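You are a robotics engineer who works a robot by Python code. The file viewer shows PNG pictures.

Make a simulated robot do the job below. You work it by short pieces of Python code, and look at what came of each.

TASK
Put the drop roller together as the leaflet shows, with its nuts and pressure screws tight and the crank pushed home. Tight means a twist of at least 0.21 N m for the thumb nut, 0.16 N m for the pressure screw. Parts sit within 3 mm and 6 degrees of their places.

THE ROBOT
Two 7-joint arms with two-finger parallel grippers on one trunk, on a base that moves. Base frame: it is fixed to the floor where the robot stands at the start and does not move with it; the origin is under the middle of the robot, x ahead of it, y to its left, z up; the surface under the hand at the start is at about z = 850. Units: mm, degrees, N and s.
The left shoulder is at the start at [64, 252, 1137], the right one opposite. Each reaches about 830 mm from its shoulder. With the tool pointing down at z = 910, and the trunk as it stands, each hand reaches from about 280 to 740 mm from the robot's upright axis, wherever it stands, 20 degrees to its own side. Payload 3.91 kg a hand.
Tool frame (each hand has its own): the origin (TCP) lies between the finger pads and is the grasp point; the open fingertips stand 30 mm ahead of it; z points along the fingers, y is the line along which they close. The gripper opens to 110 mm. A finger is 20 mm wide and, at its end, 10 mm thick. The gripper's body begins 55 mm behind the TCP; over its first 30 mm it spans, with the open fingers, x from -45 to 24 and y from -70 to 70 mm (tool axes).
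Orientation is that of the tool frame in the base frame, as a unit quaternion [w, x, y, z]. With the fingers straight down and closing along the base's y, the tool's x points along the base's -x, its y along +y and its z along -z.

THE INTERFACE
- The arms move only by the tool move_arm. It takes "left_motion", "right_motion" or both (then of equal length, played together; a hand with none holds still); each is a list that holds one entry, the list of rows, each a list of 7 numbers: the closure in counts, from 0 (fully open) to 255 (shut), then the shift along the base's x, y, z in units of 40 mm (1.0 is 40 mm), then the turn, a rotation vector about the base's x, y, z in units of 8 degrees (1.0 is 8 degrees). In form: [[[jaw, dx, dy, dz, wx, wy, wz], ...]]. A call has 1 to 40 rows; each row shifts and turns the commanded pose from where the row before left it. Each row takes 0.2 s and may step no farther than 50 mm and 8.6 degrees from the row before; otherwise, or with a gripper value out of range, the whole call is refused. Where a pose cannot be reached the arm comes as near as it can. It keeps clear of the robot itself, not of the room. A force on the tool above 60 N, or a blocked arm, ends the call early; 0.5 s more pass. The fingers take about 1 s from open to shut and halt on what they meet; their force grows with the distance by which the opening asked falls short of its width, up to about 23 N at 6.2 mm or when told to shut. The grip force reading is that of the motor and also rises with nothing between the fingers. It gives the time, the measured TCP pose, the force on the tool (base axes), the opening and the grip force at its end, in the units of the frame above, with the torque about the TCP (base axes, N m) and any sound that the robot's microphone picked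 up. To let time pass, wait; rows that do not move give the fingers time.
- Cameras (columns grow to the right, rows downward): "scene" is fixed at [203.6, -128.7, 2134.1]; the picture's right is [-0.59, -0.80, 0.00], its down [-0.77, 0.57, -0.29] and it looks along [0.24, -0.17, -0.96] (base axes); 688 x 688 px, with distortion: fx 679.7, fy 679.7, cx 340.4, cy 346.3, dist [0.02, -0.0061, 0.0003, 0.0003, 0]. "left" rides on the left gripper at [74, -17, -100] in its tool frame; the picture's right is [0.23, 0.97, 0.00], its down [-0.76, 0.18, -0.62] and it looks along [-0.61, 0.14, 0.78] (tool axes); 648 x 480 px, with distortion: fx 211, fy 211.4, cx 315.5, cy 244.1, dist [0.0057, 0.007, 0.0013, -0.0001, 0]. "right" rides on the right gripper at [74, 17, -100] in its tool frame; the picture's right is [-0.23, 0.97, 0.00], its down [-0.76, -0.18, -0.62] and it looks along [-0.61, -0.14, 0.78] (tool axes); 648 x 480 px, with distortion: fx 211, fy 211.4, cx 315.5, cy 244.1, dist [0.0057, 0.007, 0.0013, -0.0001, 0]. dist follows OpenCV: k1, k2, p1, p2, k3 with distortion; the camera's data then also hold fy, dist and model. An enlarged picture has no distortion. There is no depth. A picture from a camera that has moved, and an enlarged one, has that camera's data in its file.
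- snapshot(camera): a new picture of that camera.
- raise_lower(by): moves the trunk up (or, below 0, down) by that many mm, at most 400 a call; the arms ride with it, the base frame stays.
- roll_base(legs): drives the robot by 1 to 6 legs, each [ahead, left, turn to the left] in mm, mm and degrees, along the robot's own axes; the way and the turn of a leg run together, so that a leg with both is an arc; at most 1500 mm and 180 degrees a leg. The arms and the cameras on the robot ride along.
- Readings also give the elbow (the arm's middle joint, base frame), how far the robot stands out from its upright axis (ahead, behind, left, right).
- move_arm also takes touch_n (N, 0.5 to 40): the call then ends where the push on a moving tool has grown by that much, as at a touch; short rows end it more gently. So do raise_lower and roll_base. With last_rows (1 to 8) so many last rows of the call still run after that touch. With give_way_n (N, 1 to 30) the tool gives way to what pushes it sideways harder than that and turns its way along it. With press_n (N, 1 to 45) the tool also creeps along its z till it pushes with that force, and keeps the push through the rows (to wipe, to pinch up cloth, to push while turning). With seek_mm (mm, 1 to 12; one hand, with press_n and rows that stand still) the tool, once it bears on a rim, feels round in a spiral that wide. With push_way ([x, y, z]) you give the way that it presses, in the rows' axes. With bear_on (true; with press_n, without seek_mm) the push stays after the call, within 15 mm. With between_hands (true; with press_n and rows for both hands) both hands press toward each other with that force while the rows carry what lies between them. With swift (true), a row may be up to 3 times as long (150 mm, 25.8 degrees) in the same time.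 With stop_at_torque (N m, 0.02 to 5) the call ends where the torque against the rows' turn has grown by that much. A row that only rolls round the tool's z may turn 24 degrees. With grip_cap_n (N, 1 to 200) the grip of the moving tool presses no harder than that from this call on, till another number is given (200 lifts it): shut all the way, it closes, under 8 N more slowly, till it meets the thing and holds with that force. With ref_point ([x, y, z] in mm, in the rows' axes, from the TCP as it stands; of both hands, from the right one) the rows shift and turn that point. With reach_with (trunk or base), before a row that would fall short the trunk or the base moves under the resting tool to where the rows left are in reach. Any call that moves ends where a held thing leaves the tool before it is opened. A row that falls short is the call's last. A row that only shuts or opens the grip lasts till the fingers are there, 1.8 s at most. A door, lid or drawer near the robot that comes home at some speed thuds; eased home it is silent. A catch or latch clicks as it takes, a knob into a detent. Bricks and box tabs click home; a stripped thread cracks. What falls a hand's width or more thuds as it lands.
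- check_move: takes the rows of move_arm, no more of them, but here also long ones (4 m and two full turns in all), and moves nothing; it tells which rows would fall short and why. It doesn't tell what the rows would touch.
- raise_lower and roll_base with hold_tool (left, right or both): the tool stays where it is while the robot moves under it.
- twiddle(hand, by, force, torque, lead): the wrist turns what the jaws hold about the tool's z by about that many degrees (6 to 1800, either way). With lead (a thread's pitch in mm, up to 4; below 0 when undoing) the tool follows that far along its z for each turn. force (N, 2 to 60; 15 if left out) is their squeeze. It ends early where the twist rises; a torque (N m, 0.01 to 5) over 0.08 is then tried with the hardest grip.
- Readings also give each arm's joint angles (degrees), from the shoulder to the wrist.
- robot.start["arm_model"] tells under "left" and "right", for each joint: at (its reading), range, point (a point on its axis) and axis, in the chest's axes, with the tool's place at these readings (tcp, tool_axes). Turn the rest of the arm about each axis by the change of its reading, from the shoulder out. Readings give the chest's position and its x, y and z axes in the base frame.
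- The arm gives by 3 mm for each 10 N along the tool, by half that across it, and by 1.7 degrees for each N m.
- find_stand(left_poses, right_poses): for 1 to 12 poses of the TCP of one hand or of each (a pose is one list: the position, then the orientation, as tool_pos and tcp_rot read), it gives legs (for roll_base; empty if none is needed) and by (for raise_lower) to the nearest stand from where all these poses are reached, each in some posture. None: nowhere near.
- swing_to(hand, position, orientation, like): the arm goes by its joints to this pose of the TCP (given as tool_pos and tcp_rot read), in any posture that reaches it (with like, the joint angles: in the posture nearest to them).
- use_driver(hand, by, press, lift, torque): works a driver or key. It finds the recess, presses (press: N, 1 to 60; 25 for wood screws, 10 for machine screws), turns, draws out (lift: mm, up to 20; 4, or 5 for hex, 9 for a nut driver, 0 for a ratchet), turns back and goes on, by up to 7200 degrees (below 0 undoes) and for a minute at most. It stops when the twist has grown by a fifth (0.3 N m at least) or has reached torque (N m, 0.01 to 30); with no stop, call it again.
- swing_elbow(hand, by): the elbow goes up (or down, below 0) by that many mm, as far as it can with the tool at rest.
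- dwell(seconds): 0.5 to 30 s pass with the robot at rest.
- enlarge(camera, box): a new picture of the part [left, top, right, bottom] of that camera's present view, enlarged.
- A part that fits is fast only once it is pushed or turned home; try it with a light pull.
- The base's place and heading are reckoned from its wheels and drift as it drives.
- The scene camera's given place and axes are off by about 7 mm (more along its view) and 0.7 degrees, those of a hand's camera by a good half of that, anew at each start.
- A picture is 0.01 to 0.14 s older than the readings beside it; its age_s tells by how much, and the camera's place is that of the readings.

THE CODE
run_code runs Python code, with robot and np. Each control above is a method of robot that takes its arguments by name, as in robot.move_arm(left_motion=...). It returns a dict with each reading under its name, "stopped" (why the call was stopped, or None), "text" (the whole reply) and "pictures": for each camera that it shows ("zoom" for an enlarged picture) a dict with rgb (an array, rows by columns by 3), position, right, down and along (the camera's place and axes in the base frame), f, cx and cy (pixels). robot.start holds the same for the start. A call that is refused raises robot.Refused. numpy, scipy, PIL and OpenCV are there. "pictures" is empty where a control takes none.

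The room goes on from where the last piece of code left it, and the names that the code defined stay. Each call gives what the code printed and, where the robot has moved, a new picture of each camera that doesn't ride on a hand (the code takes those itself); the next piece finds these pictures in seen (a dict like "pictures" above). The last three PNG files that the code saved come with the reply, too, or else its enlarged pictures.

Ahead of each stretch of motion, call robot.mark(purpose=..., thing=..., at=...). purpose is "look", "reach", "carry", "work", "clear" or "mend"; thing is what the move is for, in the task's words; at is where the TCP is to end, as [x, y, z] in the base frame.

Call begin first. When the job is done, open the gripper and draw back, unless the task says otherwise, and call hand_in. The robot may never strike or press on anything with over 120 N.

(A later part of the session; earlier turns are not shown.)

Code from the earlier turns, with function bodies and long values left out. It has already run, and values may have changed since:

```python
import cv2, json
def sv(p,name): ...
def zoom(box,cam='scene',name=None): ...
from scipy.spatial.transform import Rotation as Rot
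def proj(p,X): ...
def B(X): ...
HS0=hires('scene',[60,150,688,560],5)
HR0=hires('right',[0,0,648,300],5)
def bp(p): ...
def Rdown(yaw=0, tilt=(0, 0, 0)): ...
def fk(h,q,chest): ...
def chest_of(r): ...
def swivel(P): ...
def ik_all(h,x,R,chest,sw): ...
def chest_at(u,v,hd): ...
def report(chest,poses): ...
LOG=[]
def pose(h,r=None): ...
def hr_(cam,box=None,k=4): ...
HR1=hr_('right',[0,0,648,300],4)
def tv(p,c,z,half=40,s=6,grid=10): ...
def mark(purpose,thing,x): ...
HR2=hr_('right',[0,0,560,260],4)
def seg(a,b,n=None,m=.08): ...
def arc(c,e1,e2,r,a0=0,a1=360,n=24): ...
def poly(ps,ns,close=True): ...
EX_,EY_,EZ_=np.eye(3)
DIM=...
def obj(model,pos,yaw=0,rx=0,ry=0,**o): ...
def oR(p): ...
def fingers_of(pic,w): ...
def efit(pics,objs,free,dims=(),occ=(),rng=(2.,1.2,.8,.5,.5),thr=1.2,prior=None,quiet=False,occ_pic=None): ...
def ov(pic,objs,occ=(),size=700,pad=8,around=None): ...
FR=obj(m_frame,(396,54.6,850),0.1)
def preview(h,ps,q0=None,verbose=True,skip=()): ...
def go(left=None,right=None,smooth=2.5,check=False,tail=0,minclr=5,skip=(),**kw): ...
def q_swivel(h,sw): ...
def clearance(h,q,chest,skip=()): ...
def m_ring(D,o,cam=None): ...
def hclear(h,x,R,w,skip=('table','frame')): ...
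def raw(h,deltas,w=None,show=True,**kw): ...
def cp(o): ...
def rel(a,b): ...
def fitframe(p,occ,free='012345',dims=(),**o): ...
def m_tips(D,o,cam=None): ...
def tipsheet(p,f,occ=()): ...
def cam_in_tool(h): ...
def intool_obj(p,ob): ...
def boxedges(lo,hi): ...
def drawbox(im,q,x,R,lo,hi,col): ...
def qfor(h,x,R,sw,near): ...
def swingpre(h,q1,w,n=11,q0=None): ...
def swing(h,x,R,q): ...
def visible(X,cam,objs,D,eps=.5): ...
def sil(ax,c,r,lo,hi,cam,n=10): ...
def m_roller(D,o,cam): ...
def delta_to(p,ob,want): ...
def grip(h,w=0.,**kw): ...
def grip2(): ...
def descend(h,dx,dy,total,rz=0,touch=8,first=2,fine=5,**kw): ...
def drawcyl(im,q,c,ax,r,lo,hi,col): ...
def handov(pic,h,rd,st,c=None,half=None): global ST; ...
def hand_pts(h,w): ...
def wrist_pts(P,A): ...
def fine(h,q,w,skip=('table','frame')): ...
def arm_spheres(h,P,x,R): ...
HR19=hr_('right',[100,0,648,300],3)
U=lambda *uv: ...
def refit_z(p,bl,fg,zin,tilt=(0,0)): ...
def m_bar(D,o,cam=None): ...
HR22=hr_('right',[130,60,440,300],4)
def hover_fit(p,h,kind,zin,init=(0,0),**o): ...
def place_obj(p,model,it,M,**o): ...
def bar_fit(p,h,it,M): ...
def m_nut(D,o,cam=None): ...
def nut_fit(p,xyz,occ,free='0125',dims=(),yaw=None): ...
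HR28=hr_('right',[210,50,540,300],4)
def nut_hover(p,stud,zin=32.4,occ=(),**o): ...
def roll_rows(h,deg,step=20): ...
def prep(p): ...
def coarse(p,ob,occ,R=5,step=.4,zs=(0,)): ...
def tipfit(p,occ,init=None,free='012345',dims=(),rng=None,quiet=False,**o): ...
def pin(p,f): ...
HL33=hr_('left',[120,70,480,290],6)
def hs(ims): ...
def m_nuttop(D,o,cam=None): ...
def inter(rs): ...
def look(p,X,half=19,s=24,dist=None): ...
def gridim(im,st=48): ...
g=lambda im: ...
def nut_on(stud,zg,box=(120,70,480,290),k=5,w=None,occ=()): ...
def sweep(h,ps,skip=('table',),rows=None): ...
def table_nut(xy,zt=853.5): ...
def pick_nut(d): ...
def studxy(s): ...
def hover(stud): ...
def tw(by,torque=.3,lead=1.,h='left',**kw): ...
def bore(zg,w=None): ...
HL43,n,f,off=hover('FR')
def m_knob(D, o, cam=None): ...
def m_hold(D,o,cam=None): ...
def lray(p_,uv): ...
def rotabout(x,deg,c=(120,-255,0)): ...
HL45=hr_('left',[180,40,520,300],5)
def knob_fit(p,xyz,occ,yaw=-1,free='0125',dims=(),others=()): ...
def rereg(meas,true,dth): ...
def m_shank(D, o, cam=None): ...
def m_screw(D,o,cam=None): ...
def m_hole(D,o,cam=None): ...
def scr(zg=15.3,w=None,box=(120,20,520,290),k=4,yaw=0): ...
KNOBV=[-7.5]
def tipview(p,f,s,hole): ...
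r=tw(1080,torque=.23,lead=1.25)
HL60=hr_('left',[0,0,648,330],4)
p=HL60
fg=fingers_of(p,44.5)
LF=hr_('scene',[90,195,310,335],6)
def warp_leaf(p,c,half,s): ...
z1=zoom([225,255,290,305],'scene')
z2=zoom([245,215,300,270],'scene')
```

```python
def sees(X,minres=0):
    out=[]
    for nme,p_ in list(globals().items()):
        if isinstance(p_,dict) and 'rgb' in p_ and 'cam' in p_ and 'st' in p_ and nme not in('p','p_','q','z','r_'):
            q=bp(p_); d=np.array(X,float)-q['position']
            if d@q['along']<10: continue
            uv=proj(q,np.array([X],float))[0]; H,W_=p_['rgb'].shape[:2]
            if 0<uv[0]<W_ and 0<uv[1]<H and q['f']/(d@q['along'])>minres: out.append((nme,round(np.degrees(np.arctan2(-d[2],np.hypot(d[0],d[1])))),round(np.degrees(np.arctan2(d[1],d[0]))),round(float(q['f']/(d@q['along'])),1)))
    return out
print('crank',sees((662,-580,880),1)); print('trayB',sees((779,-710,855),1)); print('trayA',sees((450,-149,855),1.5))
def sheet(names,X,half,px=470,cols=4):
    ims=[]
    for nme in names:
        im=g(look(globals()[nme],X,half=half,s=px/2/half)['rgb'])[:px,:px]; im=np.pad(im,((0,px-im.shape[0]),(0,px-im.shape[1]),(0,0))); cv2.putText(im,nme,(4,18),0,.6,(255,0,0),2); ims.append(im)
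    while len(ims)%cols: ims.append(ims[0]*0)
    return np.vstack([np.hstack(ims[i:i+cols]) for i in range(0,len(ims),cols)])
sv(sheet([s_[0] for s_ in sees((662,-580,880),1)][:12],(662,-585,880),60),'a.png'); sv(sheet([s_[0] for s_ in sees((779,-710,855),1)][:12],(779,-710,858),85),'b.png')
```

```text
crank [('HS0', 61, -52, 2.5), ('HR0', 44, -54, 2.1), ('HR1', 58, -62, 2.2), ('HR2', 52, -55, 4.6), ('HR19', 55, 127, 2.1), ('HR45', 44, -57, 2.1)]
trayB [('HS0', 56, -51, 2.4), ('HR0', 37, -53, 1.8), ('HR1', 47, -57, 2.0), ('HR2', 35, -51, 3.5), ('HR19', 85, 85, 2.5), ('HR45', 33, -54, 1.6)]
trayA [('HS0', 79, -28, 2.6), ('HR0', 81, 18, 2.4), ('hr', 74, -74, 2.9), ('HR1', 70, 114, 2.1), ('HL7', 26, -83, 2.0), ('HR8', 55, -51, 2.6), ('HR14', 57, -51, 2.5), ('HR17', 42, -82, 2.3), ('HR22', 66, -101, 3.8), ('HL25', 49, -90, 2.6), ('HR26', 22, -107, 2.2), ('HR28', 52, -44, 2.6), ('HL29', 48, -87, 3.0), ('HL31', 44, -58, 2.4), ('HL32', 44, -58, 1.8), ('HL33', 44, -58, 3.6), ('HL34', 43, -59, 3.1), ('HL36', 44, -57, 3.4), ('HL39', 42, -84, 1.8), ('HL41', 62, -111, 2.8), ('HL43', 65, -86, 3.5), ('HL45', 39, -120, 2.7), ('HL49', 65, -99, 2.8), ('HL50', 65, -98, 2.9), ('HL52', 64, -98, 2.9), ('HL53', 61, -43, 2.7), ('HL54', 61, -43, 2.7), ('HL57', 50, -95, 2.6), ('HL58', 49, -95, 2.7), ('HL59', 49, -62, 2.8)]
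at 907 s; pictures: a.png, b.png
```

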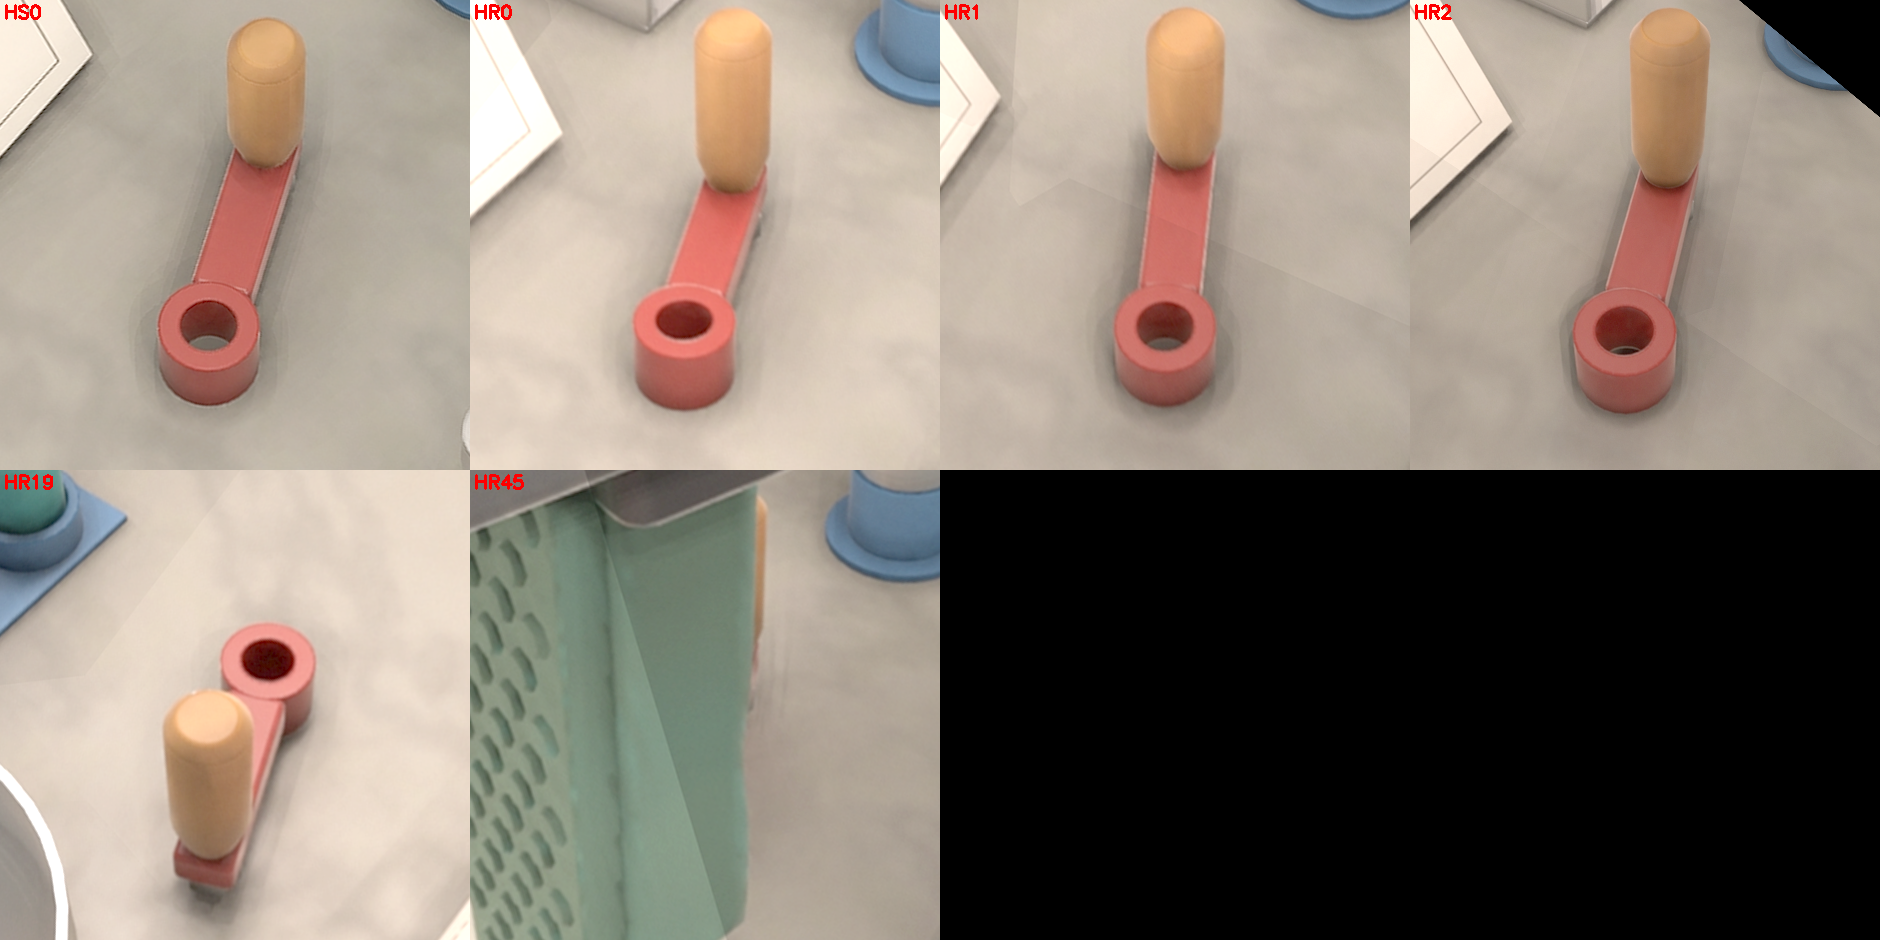

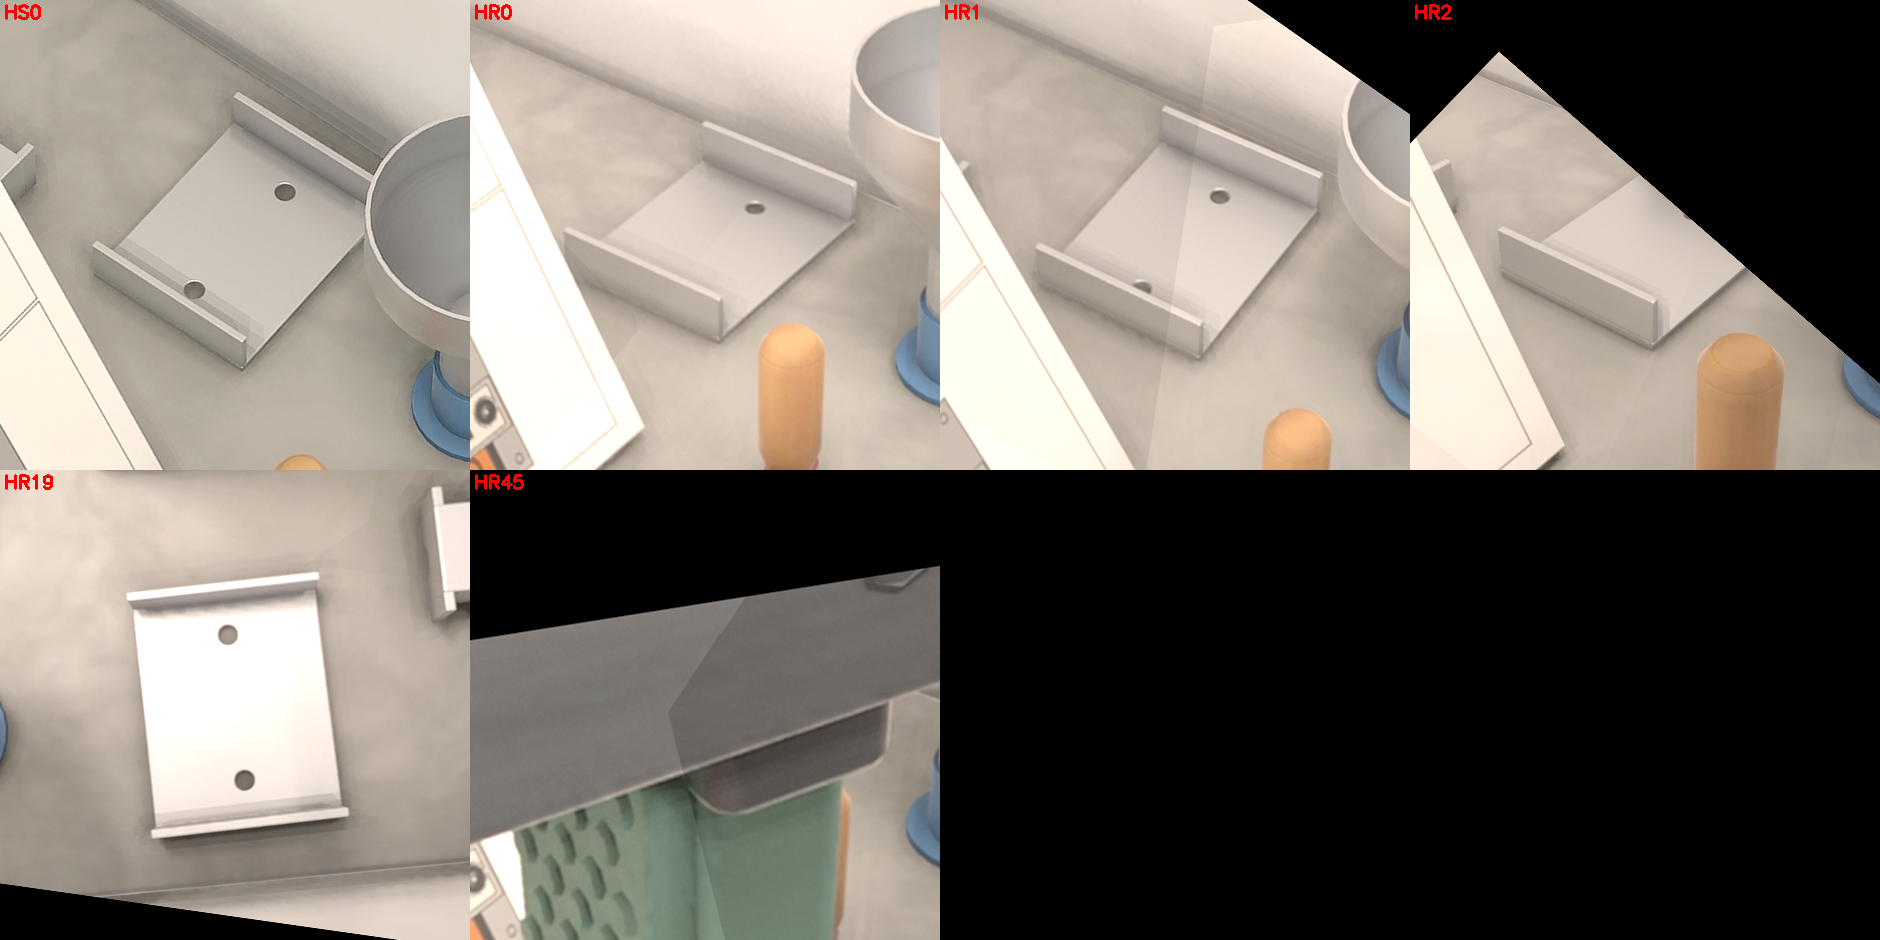

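```python
DIM.update(ya=34.,yb=43.,yt=2.5,yh=17.,yf=2.,yr=3.7)
def m_tray(D,o,cam=None):
    a,b,t,h,f=[D[k] for k in('ya','yb','yt','yh','yf')]; E=[]
    for s in(1,-1):
        E+=poly([(a,s*b,h),(-a,s*b,h),(-a,s*(b-t),h),(a,s*(b-t),h)],[18,2,18,2]); E.append(seg((a,s*b,0),(-a,s*b,0),14))
        for e in(1,-1): E.append(seg((e*a,s*b,0),(e*a,s*b,h),6))
        E.append(seg((s*a,-b+t,f),(s*a,b-t,f),20)); E.append(arc((0,s*27,f),EX_,EY_,D['yr'],n=20))
    return E,[([-a,-b,0],[a,b,f]),([-a,b-t,0],[a,b,h]),([-a,-b,0],[a,-b+t,h])]
TB=obj(m_tray,(779,-710.4,850.5),1.3); hop=dict(model=lambda D,o,cam=None:([],[('cyl',2,(0,0),46,60,122)]),p=np.array([669,-711,850.,0,0,0]),o={})
efit([HS0,HR0,HR1,HR2,HR19],[TB],['0125'],dims=('ya','yb','yt','yh','yf','yr'),occ=[hop],rng=(2.5,1.5,1,.8,.6))
TA=obj(m_tray,(450,-149,850.5),90.4); PA=[HL45,HL33,HR22,HR28,HL43]
efit(PA,[TA],['0125'],rng=(2.5,1.5,1,.8,.6))
sv(np.vstack([hs([g(ov(p_,[TB],[hop],380))[:378,:378] for p_ in [HS0,HR0,HR1,HR2,HR19]]),hs([g(ov(p_,[TA],[],380))[:378,:378] for p_ in PA])]),'a.png')
DIM.update(cR=13.,cH=20.,cb=7.3,cw=8.,cL=55.,cg=10.,cT=70.,cz=19.5)
def m_crank(D,o,cam=None):
    R,H=D['cR'],D['cH']; E=[arc((0,0,H-.3),EX_,EY_,R-.2,n=36),arc((0,0,H),EX_,EY_,D['cb'],n=28),arc((0,0,.3),EX_,EY_,R-.2,n=36)]
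    for c,r,z0,z1 in (((0,0),R,1,H-1),((D['cL'],0),D['cg'],H+12,D['cT']-8)):
        dd=cam[:2]-np.array(c); a=np.arctan2(dd[1],dd[0]); da=np.arccos(min(r/np.linalg.norm(dd),1))
        for s in(1,-1): P=np.array(c)+r*np.array([np.cos(a+s*da),np.sin(a+s*da)]); E.append(seg((*P,z0),(*P,z1),10))
    for s in(1,-1): E.append(seg((14,s*D['cw'],D['cz']),(D['cL']-5,s*D['cw'],D['cz']),14))
    if o.get('cap',True): E.append(arc((D['cL'],0,D['cT']),EX_,EY_,6.5,n=16))
    return E,[('cyl',2,(0,0),R,0,H),('cyl',2,(D['cL'],0),D['cg'],H+6,D['cT']-4),([10,-D['cw'],D['cz']-8],[D['cL']+8,D['cw'],D['cz']])]
CK=obj(m_crank,(655,-564,850.),-68.6); PC=[HS0,HR0,HR1,HR2,HR19]
efit(PC,[CK],['0125'],dims=('cR','cH','cb','cw','cL','cg','cT','cz'),rng=(3,2,1.5,1,.8,.6))
sv(hs([g(ov(p_,[CK],[],380))[:378,:378] for p_ in PC]),'b.png')
sv(hs([g(tv(HR19,(779,-750),850.5,50,6)),g(tv(HR1,(779,-750),850.5,50,6)),g(tv(HS0,(779,-750),850.5,50,6))]),'c.png')
```

```text
n 409 med|e| 0.21 [[779.26, -710.15, 851.81, 0.0, 0.0, 1.1]] {'ya': 34.17, 'yb': 43.09, 'yt': 2.84, 'yh': 17.29, 'yf': -1.08, 'yr': 3.7}
n 377 med|e| 0.20 [[449.1, -149.53, 849.54, 0.0, 0.0, 90.03]] {}
n 699 med|e| 0.24 [[654.48, -564.58, 850.44, 0.0, 0.0, -67.99]] {'cR': 13.02, 'cH': 20.15, 'cb': 7.16, 'cw': 8.01, 'cL': 54.35, 'cg': 9.77, 'cT': 71.24, 'cz': 17.27}
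at 907 s; pictures: a.png, b.png, c.png
```

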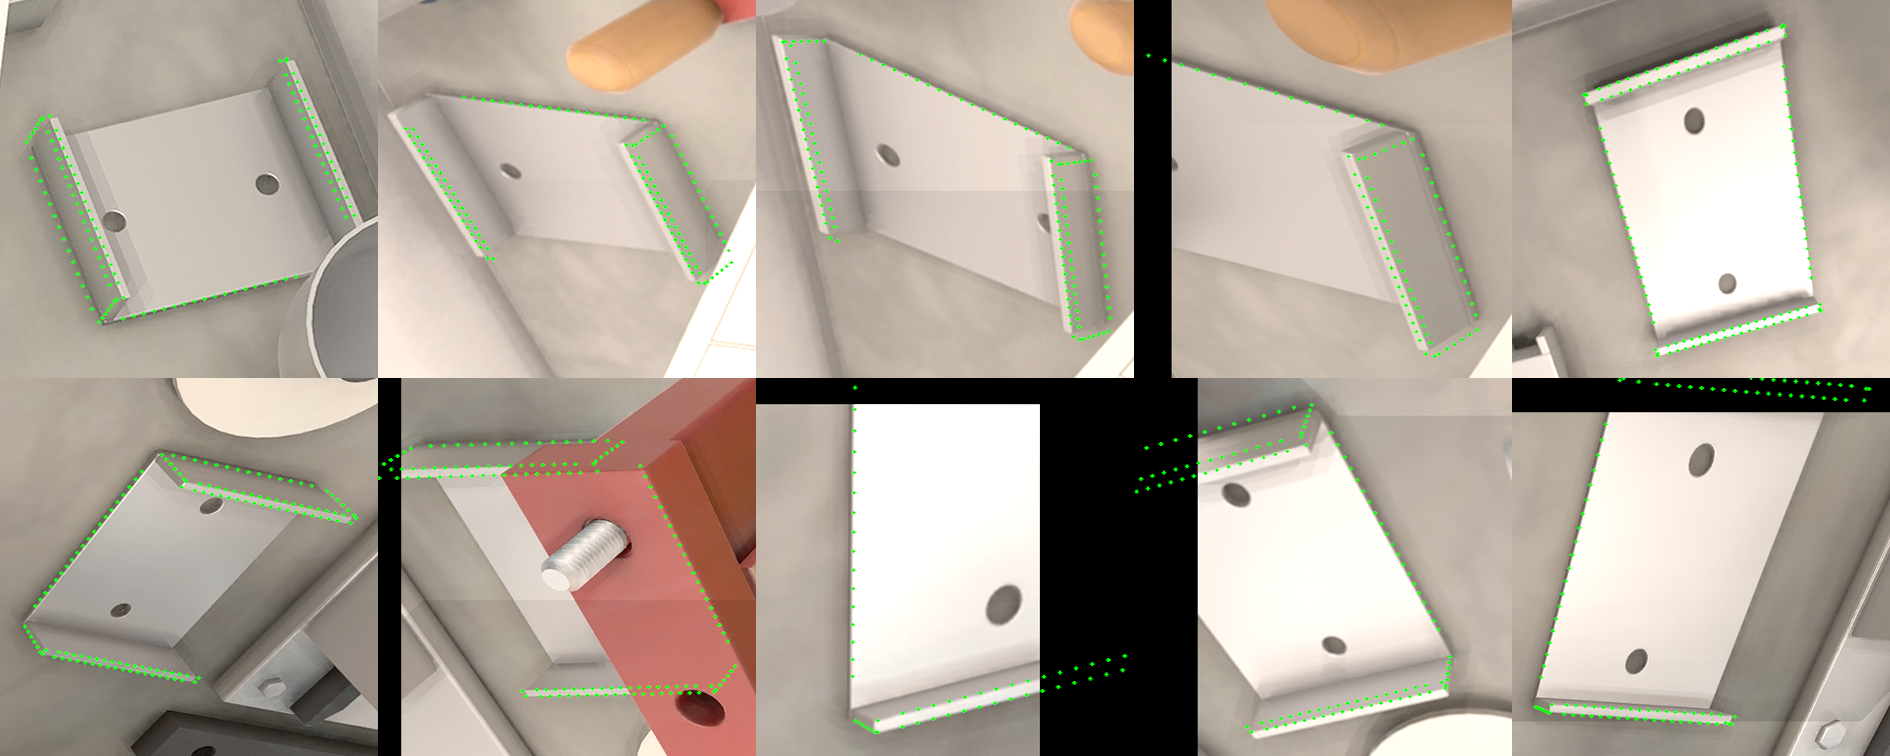

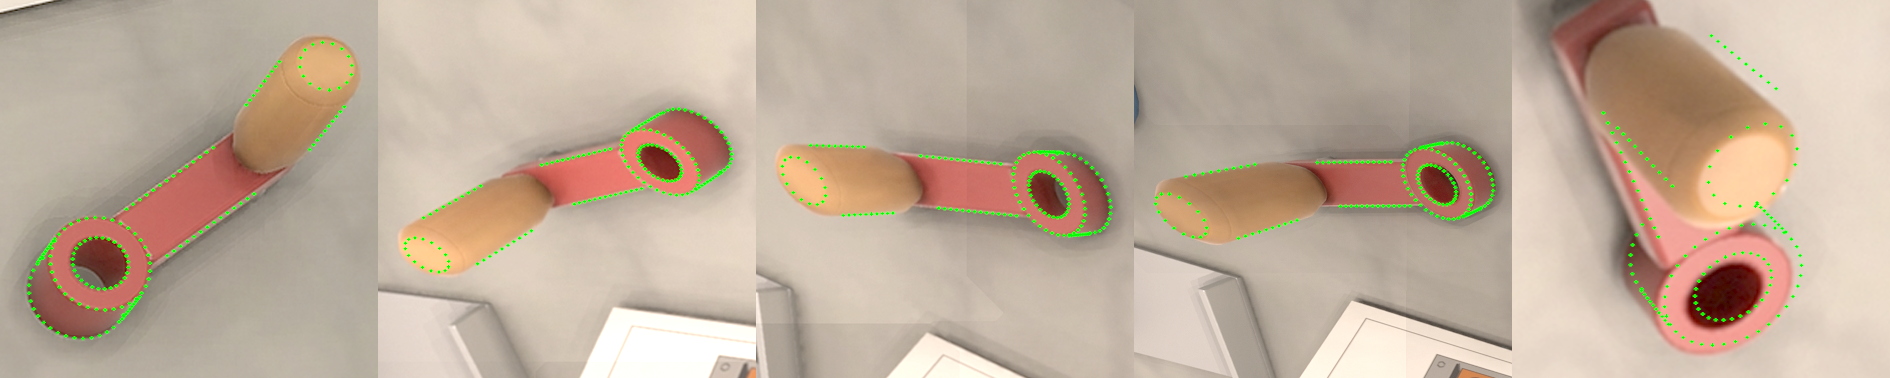

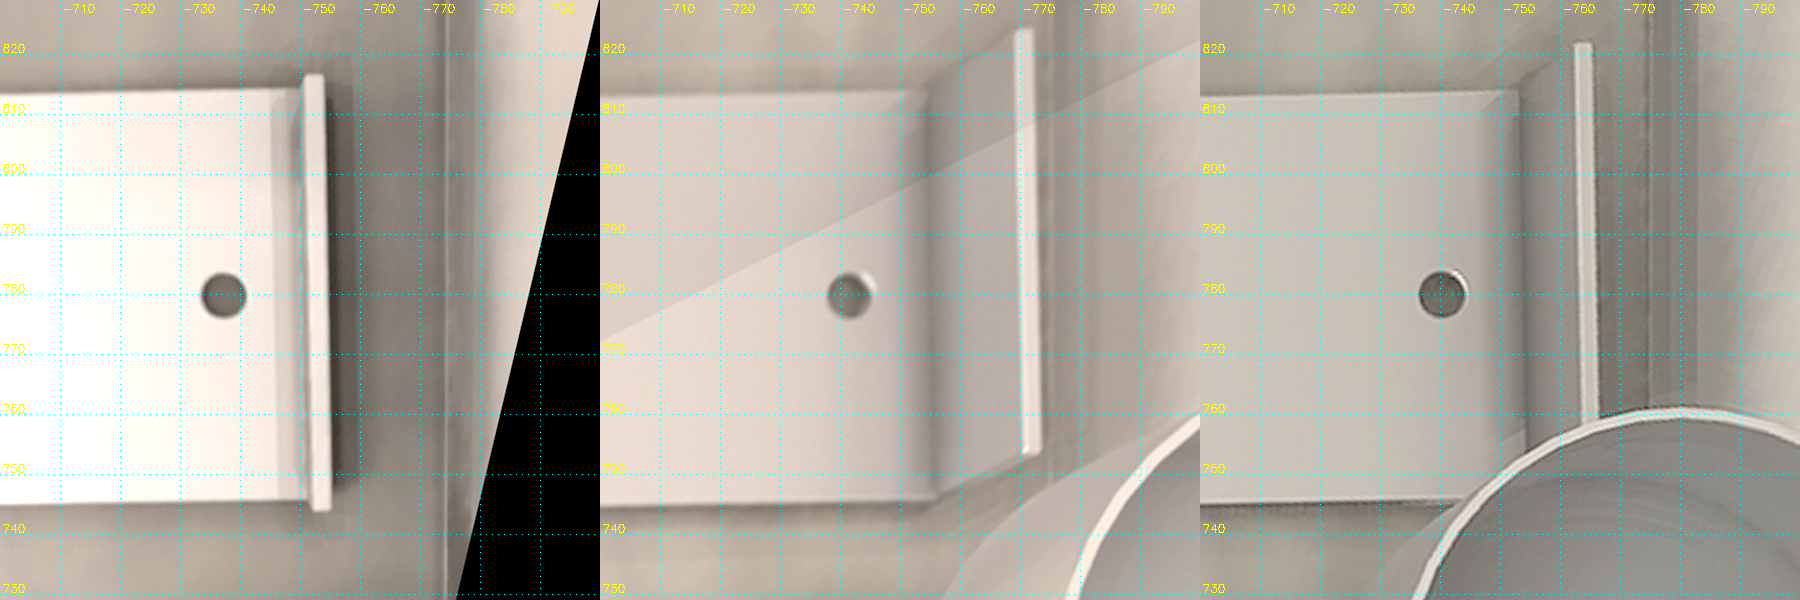

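```python
DIM.update(ya=34.,yb=43.,yt=2.8,yh=20.,yf=2.,yr=3.7)
TB=obj(m_tray,(779.3,-710.3,850.3),1.1); TA=obj(m_tray,(450,-149,850.3),90.3)
efit([HS0,HR0,HR1,HR2,HR19],[TB],['0125'],dims=('ya','yb','yt','yh','yr'),occ=[hop],rng=(2,1.5,1,.8,.6))
efit([HL45,HR22,HR28,HL43],[TA],['0125'],rng=(2.5,1.5,1,.8,.6))
sv(np.vstack([hs([g(ov(p_,[TB],[hop],380))[:378,:378] for p_ in [HS0,HR0,HR1,HR2,HR19]]),hs([g(ov(p_,[TA],[],380))[:378,:378] for p_ in PA])]),'a.png')
def crank_grip(Rc,al):
    """tool orientation for crank orientation Rc (x arm, z outward); camera on the handle's side"""
    a=np.radians(al); z=Rc@np.array([np.sin(a),0,-np.cos(a)]); x=Rc@np.array([np.cos(a),0,np.sin(a)]); return Rot.from_matrix(np.c_[x,np.cross(z,x),z])
RC0=oR(CK['p']); RC1=np.c_[[0,0,-1.],np.cross([0,-1.,0],[0,0,-1.]),[0,-1.,0]]
def crank_tcp(o,Rc,al,back=0):
    R=crank_grip(Rc,al); a=np.radians(al); tipc=np.array([0,0,2.5])+10*np.array([np.cos(a),0,np.sin(a)])*.7+[0,0,10*np.sin(a)*.3]
    return np.array(o)+Rc@tipc-R.apply([0,0,30+back]),R
SH=FR['p'][:3]+[0,-84.,74.4]
for st in [(120,-260,17),(120,-260,30),(120,-260,40),(120,-215,28)]:
    P2=[('trayB','right',np.array([779,-668.5,886.]),Rdown(-179)),('trayB hi','right',np.array([779,-660,1060.]),Rdown(-179)),('far','right',np.array([465,96,978.]),Rdown(-180)),('near','right',np.array([322,13,978.]),Rdown(0))]
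    for al in (35,45,55):
        P2+=[('pick%d'%al,'right',*crank_tcp(CK['p'][:3],RC0,al)),('ins%d'%al,'right',*crank_tcp(SH+[0,-25,0],RC1,al))]
    print(st); report(chest_at(*st),P2)
```

```text
n 697 med|e| 0.26 [[779.16, -711.53, 848.84, 0.0, 0.0, 1.22]] {'ya': 34.11, 'yb': 41.71, 'yt': -0.03, 'yh': 20.31, 'yr': 2.82}
n 405 med|e| 0.23 [[450.97, -148.17, 849.97, 0.0, 0.0, 89.62]] {}
(120, -260, 17)
trayB     r ok (-40, 130, 15) best (60, [128, 7, 118, 70, -111, -68, 126]) bad [(-140, -13, 'hopper5'), (140, 3, 'pistonsE')]
trayB hi  r ok (-50, 110, 13) best (60, [143, 4, 108, 68, -121, -83, 131]) bad [(-110, -3, 'rwallE'), (-60, 9, 'rwallE')]
far       r ok None best None bad []
near      r ok None best None bad []
pick35    r ok (-60, -40, 3) best (-60, [-35, 123, 36, 120, 68, -86, -31]) bad [(-90, -5, 'rwallE'), (160, -50, 'table3')]
ins35     r ok (-100, -20, 9) best (-100, [99, 23, -95, 136, 30, -54, 52]) bad [(-180, -50, 'table3'), (170, -40, 'table3')]
pick45    r ok (-80, -40, 5) best (-60, [-42, 127, 40, 120, 63, -96, -25]) bad [(160, -60, 'jelly5'), (170, -58, 'jelly5')]
ins45     r ok (-110, -20, 10) best (-110, [93, 18, -83, 133, 44, -69, 40]) bad [(-180, -50, 'table3'), (170, -50, 'table3')]
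pick55    r ok (-60, -50, 2) best (-60, [131, 48, -137, 119, -121, 105, 159]) bad [(-180, -62, 'jelly5'), (170, -62, 'jelly5')]
ins55     r ok (-110, -30, 9) best (-110, [96, 13, -81, 129, 55, -79, 39]) bad [(-160, -50, 'table3'), (-120, 3, 'jellyE')]
(120, -260, 30)
trayB     r ok (-40, 130, 18) best (70, [124, 18, 108, 80, -101, -72, 113]) bad [(-130, -9, 'hopper5'), (-50, 9, 'rwallE')]
trayB hi  r ok (-60, 100, 13) best (-60, [27, 118, -17, 79, -59, 81, 11]) bad [(-100, -3, 'rwallE'), (-70, 1, 'rwallE')]
far       r ok (-120, -40, 9) best (-90, [120, -12, -88, 65, 92, -93, -73]) bad []
near      r ok (-110, -40, 8) best (-80, [127, -11, -92, 98, 99, -85, 138]) bad []
pick35    r ok (-60, 50, 7) best (-60, [1, 108, -4, 130, 63, -86, -29]) bad [(-90, -4, 'rwallE'), (160, -50, 'table3')]
ins35     r ok None best None bad []
pick45    r ok (-70, 50, 7) best (-60, [-19, 109, 13, 131, 58, -97, -22]) bad [(-80, 10, 'rwallE'), (170, -52, 'jelly5')]
ins45     r ok None best None bad []
pick55    r ok (-60, -30, 4) best (-50, [-30, 120, 15, 130, 59, -99, -12]) bad [(-180, -62, 'jelly5'), (170, -62, 'jelly5')]
ins55     r ok (-110, -30, 9) best (-110, [94, 24, -78, 139, 51, -84, 49]) bad [(-150, -50, 'jelly3'), (-120, -8, 'tubeE')]
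(120, -260, 40)
trayB     r ok (-60, 130, 20) best (70, [126, 31, 105, 84, -100, -71, 106]) bad [(-130, -12, 'hopper5'), (-70, 5, 'rwallE')]
trayB hi  r ok (-100, 100, 15) best (-70, [64, 119, -49, 82, -67, 86, 11]) bad [(-90, 10, 'rwallE'), (-80, 10, 'rwallE')]
far       r ok (-110, -20, 10) best (-80, [126, 2, -96, 79, 100, -86, -64]) bad []
near      r ok (-110, -30, 9) best (-80, [127, -1, -93, 106, 99, -84, 146]) bad []
pick35    r ok (-60, 100, 16) best (-60, [60, 109, -67, 136, 57, -86, -31]) bad [(-90, 3, 'rwallE'), (160, -50, 'table3')]
ins35     r ok None best None bad []
pick45    r ok (-80, 70, 13) best (-70, [86, 101, -90, 137, 48, -104, -30]) bad [(-180, -49, 'jelly5'), (170, -48, 'jelly4')]
ins45     r ok None best None bad []
pick55    r ok (-60, 60, 9) best (-50, [0, 108, -18, 136, 53, -101, -11]) bad [(-180, -62, 'jelly5'), (170, -62, 'jelly5')]
ins55     r ok None best None bad []
(120, -215, 28)
trayB     r ok (-110, 130, 25) best (-60, [7, 102, -9, 73, -69, 67, 7]) bad [(-130, -4, 'hopper5'), (-120, 9, 'hopper5')]
trayB hi  r ok (-110, 110, 20) best (-60, [22, 116, -14, 71, -59, 82, 4]) bad []
far       r ok (-120, -30, 10) best (-90, [120, -7, -88, 77, 92, -93, -68]) bad []
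near      r ok (-110, -30, 9) best (-80, [127, -7, -92, 107, 99, -84, 142]) bad []
pick35    r ok (-90, 60, 12) best (-80, [117, 94, -110, 129, 52, -99, -46]) bad [(140, -62, 'tube5'), (170, -50, 'table3')]
ins35     r ok None best None bad []
pick45    r ok (-80, 50, 9) best (-60, [-7, 106, 0, 130, 53, -94, -29]) bad [(-180, -51, 'jelly5'), (170, -50, 'jelly5')]
ins45     r ok None best None bad []
pick55    r ok (-70, 50, 7) best (-50, [-23, 116, 8, 129, 53, -98, -17]) bad [(-180, -62, 'jelly5'), (170, -62, 'jelly5')]
ins55     r ok None best None bad []
at 907 s; pictures: a.png
```

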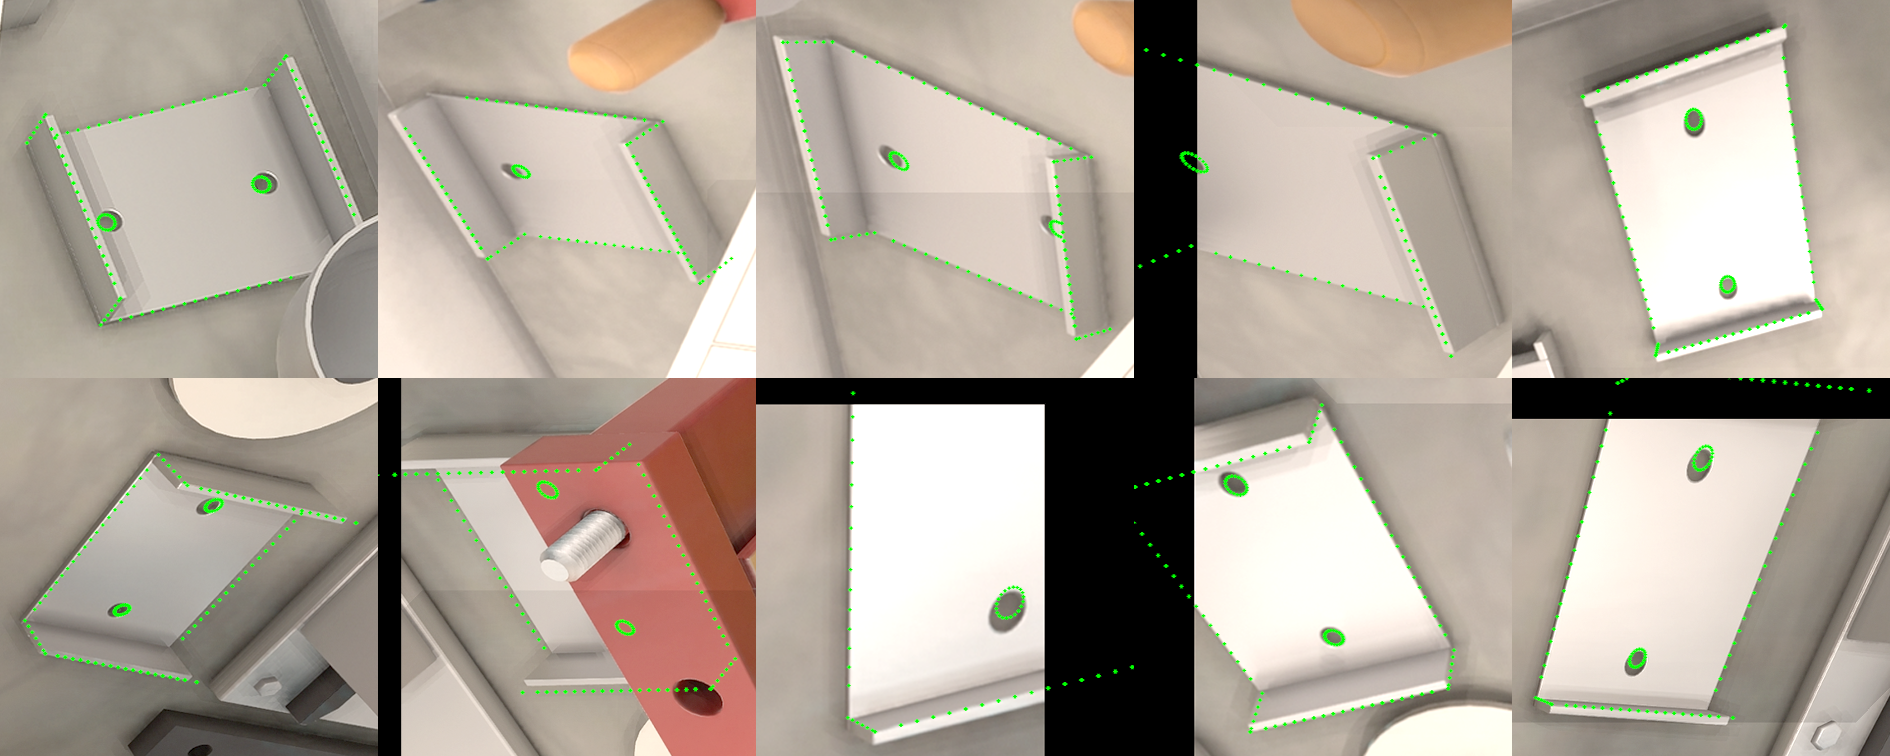

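```python
DIM.update(ya=34.,yb=43.2,yt=3.,yh=20.5,yf=2.,yr=3.75)
last=None
for L_ in LOG:
    if 'right_joint angles' in L_ and 'chest position' in L_:
        q_=L_['right_joint angles']; c_=chest_of(L_); P_=fk('right',q_,c_)[2]; t_=(np.round(B(np.array(L_['right_tool_pos'])),-1).tolist(),round(swivel(P_)))
        if last is None or t_[0]!=last[0] and np.linalg.norm(np.array(t_[0])-last[0])>40: print(t_,np.round(q_).astype(int).tolist(),B(np.array(L_['right_elbow'])).round()); last=t_
import time,itertools
def score(h,x,R,ch,sws):
    o=[]
    for sw in sws:
        s=ik_all(h,np.array(x,float),R.as_matrix(),ch,sw)
        s=[t for t in s if t[0][4]<20 or True]
        if not s: o.append((-9,-99)); continue
        q,m=max(s,key=lambda t:t[1]); o.append((m,clearance(h,q,ch,skip=('knobs',))[0]))
    return o
t0=time.time(); out=[]
for u,v,hd in itertools.product((0,40,80,120),(-290,-250,-210,-170),(15,22,30,38,45)):
    ch_=chest_at(u,v,hd); row={}
    for nme,x,R in [('trayB',(779,-668.5,886.),Rdown(-179)),('trayBhi',(779,-650,1040.),Rdown(-179)),('near',(322,13,978.),Rdown(0)),('pick',*crank_tcp(CK['p'][:3],RC0,50)),('ins',*crank_tcp(SH+[0,-25,0],RC1,50))]:
        o=score('right',x,R,ch_,(-75,-90)); row[nme]=(round(max(t[0] for t in o)),min(t[1] for t in o if t[0]>-9) if any(t[0]>-9 for t in o) else -99)
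    out.append((min(min(m,c/3) for m,c in row.values()),(u,v,hd),row))
out.sort(key=lambda t:-t[0]); print(time.time()-t0)
for o in out[:14]: print(o)
```

```text
([590.0, -280.0, 1260.0], -68) [23, 131, 38, 107, -40, 101, -142] [ 513. -568. 1364.]
([640.0, -420.0, 990.0], -113) [-4, 72, 50, 132, -90, 114, -145] [ 517. -677. 1053.]
([650.0, -450.0, 890.0], -100) [-25, 67, 50, 129, -103, 96, -154] [ 476. -699. 1054.]
([610.0, -410.0, 890.0], -98) [-26, 70, 47, 138, -104, 94, -135] [ 487. -698. 1062.]
([630.0, -380.0, 1030.0], -104) [-13, 84, 61, 132, -79, 108, -121] [ 548. -661. 1119.]
([640.0, -330.0, 1040.0], -107) [80, 80, -31, 128, -80, 112, -103] [ 597. -610. 1110.]
([400.0, -10.0, 1040.0], -92) [124, 11, -79, 108, -79, 100, -41] [ 604. -227. 1180.]
([400.0, -0.0, 970.0], -92) [117, 12, -86, 111, -89, 93, -41] [ 609. -229. 1135.]
([590.0, 40.0, 950.0], -87) [120, 19, -93, 82, -87, 88, 13] [ 629. -260. 1149.]
([590.0, 50.0, 900.0], -87) [115, 18, -95, 81, -91, 84, 13] [ 624. -259. 1120.]
([400.0, 60.0, 970.0], -84) [122, 3, -93, 96, -85, 87, 42] [ 577. -189. 1168.]
([720.0, -110.0, 960.0], -94) [114, 45, -84, 90, -92, 94, -90] [ 663. -409. 1130.]
([720.0, -100.0, 910.0], -92) [111, 44, -88, 90, -94, 88, -90] [ 665. -407. 1111.]
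([560.0, -150.0, 1070.0], -95) [126, 48, -78, 120, -74, 104, -65] [ 658. -429. 1187.]
([400.0, -10.0, 1070.0], -88) [129, 12, -81, 107, -75, 97, -42] [ 603. -232. 1213.]
([390.0, -10.0, 990.0], -88) [122, 12, -88, 111, -84, 91, -41] [ 609. -226. 1171.]
([670.0, 50.0, 950.0], -86) [119, 17, -94, 65, -87, 88, -3] [ 625. -254. 1145.]
([670.0, 50.0, 900.0], -86) [114, 17, -95, 65, -90, 84, -2] [ 625. -255. 1123.]
([390.0, 60.0, 1010.0], -83) [127, 3, -90, 94, -80, 89, 40] [ 570. -190. 1199.]
([790.0, -660.0, 1060.0], -110) [126, 103, -76, 78, -98, 112, 103] [ 505. -696. 1138.]
([870.0, -670.0, 920.0], -85) [111, 91, -90, 54, -86, 85, 93] [ 557. -653. 1140.]
([400.0, -10.0, 1050.0], -90) [125, 12, -81, 108, -79, 98, 138] [ 604. -229. 1191.]
([470.0, -90.0, 1070.0], -91) [128, 31, -78, 120, -73, 100, 96] [ 648. -334. 1203.]
([530.0, 110.0, 930.0], -74) [121, -6, -106, 51, -74, 95, 12] [ 538. -154. 1154.]
([530.0, 100.0, 880.0], -74) [117, -6, -107, 51, -76, 92, 12] [ 538. -147. 1132.]
([380.0, -10.0, 1060.0], -71) [141, 5, -92, 109, -76, 94, -37] [ 560. -212. 1276.]
([570.0, -190.0, 1070.0], -90) [136, 56, -88, 125, -71, 98, -70] [ 648. -485. 1209.]
([560.0, -370.0, 1070.0], -90) [136, 56, -89, 125, -71, 98, -70] [ 517. -674. 1208.]
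2.7617249488830566
(6, (40, -290, 22), {'trayB': (36, 26), 'trayBhi': (23, 39), 'near': (6, 59), 'pick': (7, 32), 'ins': (22, 57)})
(6, (40, -290, 30), {'trayB': (35, 19), 'trayBhi': (24, 29), 'near': (16, 59), 'pick': (6, 32), 'ins': (15, 54)})
(6, (40, -290, 38), {'trayB': (38, 20), 'trayBhi': (25, 29), 'near': (25, 59), 'pick': (6, 32), 'ins': (8, 51)})
(6, (80, -250, 22), {'trayB': (36, 21), 'trayBhi': (25, 32), 'near': (10, 59), 'pick': (6, 32), 'ins': (11, 52)})
(5, (120, -210, 15), {'trayB': (37, 26), 'trayBhi': (25, 38), 'near': (5, 59), 'pick': (7, 32), 'ins': (5, 51)})
(4.666666666666667, (0, -250, 38), {'trayB': (32, 35), 'trayBhi': (22, 73), 'near': (35, 59), 'pick': (12, 14), 'ins': (6, 55)})
(4.666666666666667, (40, -210, 22), {'trayB': (23, 35), 'trayBhi': (21, 78), 'near': (19, 59), 'pick': (12, 14), 'ins': (9, 57)})
(4, (80, -250, 30), {'trayB': (30, 20), 'trayBhi': (26, 29), 'near': (18, 59), 'pick': (6, 32), 'ins': (4, 49)})
(4, (80, -170, 15), {'trayB': (26, 35), 'trayBhi': (21, 79), 'near': (14, 59), 'pick': (13, 15), 'ins': (4, 56)})
(3.6666666666666665, (0, -290, 30), {'trayB': (32, 35), 'trayBhi': (21, 60), 'near': (19, 59), 'pick': (9, 11), 'ins': (20, 58)})
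(3.6666666666666665, (0, -290, 38), {'trayB': (36, 35), 'trayBhi': (23, 53), 'near': (29, 59), 'pick': (9, 11), 'ins': (12, 55)})
(3.6666666666666665, (40, -250, 22), {'trayB': (35, 35), 'trayBhi': (22, 58), 'near': (13, 59), 'pick': (9, 11), 'ins': (15, 57)})
(3.6666666666666665, (80, -210, 15), {'trayB': (36, 35), 'trayBhi': (22, 60), 'near': (8, 59), 'pick': (10, 11), 'ins': (10, 55)})
(3.3333333333333335, (0, -290, 45), {'trayB': (37, 35), 'trayBhi': (23, 55), 'near': (34, 59), 'pick': (9, 10), 'ins': (6, 53)})
at 907 s; pictures: none, as the robot has not moved
```

```python
KNOBV[:]=[-7.5,116.7]
def nat(h,x,R,ch,sws=(90,80,100,70,60,50)):
    """natural solution: swivel nearest 90 with margin>4 in the q6>0 branch"""
    sg=1 if h=='left' else -1
    for sw in sws:
        s=[t for t in ik_all(h,np.array(x,float),R.as_matrix(),ch,sg*sw) if t[0][5]>0 and t[1]>4]
        if s: q,m=max(s,key=lambda t:t[1]); c=clearance(h,q,ch); return sw,round(m),c,q
    return None
def evalst(st,al,verbose=False):
    ch_=chest_at(*st); sc=[]
    PS=[('trayB','right',(779,-708,886.),Rdown(-179)),('trayBhi','right',(779,-660,1030.),Rdown(-179)),('via','right',(720,-450,1060.),Rdown(-120)),('far','right',(466,54.6,978.),Rdown(0)),('farhi','right',(470,54.6,1040.),Rdown(0)),
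        ('pick','right',*crank_tcp(CK['p'][:3],RC0,al)),('pickhi','right',*crank_tcp(CK['p'][:3]+[0,20,90],RC0,al)),('ins','right',*crank_tcp(SH+[0,-28,0],RC1,al)),('home','right',*crank_tcp(SH,RC1,al)),
        ('trayA','left',(450,-149,886.),Rdown(270)),('near','left',(325,54.6,978.),Rdown(180)),('nearhi','left',(320,54.6,1040.),Rdown(180))]
    for nme,h,x,R in PS:
        o=nat(h,x,R,ch_)
        if verbose: print('  ',nme,None if o is None else (o[0],o[1],o[2],o[3].round().astype(int).tolist()))
        sc.append(-50 if o is None else min(o[1]+ (0 if o[0]>=80 else -2),o[2][0]/3,15)-(abs(o[0]-90)>25)*4)
    return min(sc),np.mean(sc)
out=[]
for u,v,hd,al in itertools.product((0,25,50,75,100),(-290,-270,-250,-230),(18,24,30,36),(35,42,50)):
    out.append((*evalst((u,v,hd),al),(u,v,hd),al))
out.sort(key=lambda t:-(t[0]+.3*t[1]))
for o in out[:12]: print(o)
for o in out[:2]: print(o); evalst(o[2],o[3],True)
```

```text
(-2.3333333333333335, np.float64(11.138888888888891), (0, -290, 36), 50)
(-2.3333333333333335, np.float64(11.111111111111112), (0, -290, 36), 35)
(-2.3333333333333335, np.float64(10.833333333333334), (0, -290, 36), 42)
(-3.0, np.float64(11.222222222222221), (0, -270, 36), 50)
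(-3.0, np.float64(10.888888888888888), (0, -270, 36), 42)
(-3.0, np.float64(10.861111111111109), (0, -270, 36), 35)
(-5.333333333333333, np.float64(9.86111111111111), (25, -290, 36), 50)
(-5.333333333333333, np.float64(9.166666666666668), (25, -290, 36), 35)
(-5.333333333333333, np.float64(9.138888888888888), (25, -290, 36), 42)
(-6.0, np.float64(9.75), (25, -270, 36), 50)
(-6.0, np.float64(9.5), (25, -270, 36), 42)
(-6.666666666666667, np.float64(9.777777777777777), (25, -250, 36), 50)
(-2.3333333333333335, np.float64(11.138888888888891), (0, -290, 36), 50)
   trayB (90, 30, (21, 'rwall6'), [98, 74, -73, 32, -92, 85, -7])
   trayBhi (90, 18, (48, 'rwall5'), [144, 74, -114, 43, -87, 97, 3])
   via (90, 16, (90, 'rwallE'), [147, 71, -111, 79, -82, 99, -17])
   far (90, 22, (57, 'frame9'), [120, 3, -89, 61, -88, 93, -85])
   farhi (90, 17, (108, 'knobs9'), [125, 1, -86, 57, -85, 98, -87])
   pick (80, 6, (26, 'pistons6'), [96, 79, -90, 110, -135, 109, 136])
   pickhi (70, 7, (59, 'rwallE'), [-20, 108, 31, 114, -118, 108, 139])
   ins (90, 13, (57, 'jelly6'), [111, 45, -93, 131, -122, 54, -140])
   home (90, 18, (47, 'jelly6'), [112, 40, -93, 126, -122, 54, -139])
   trayA (90, 11, (-7, 'knobs5'), [112, -12, -95, 70, -94, 85, 137])
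   near (90, 23, (58, 'frame9'), [120, 29, -88, 105, -87, 92, 41])
   nearhi (90, 18, (109, 'knobs9'), [126, 29, -85, 104, -80, 97, 41])
(-2.3333333333333335, np.float64(11.111111111111112), (0, -290, 36), 35)
   trayB (90, 30, (21, 'rwall6'), [98, 74, -73, 32, -92, 85, -7])
   trayBhi (90, 18, (48, 'rwall5'), [144, 74, -114, 43, -87, 97, 3])
   via (90, 16, (90, 'rwallE'), [147, 71, -111, 79, -82, 99, -17])
   far (90, 22, (57, 'frame9'), [120, 3, -89, 61, -88, 93, -85])
   farhi (90, 17, (108, 'knobs9'), [125, 1, -86, 57, -85, 98, -87])
   pick (90, 11, (25, 'rwallE'), [46, 81, -29, 109, -129, 104, 126])
   pickhi (80, 11, (30, 'rwallE'), [-11, 99, 32, 111, -112, 104, 129])
   ins (90, 10, (35, 'jelly9'), [104, 51, -96, 134, -145, 41, -130])
   home (90, 14, (31, 'jelly7'), [106, 46, -96, 130, -145, 41, -128])
   trayA (90, 11, (-7, 'knobs5'), [112, -12, -95, 70, -94, 85, 137])
   near (90, 23, (58, 'frame9'), [120, 29, -88, 105, -87, 92, 41])
   nearhi (90, 18, (109, 'knobs9'), [126, 29, -85, 104, -80, 97, 41])
at 907 s; pictures: none, as the robot has not moved
```

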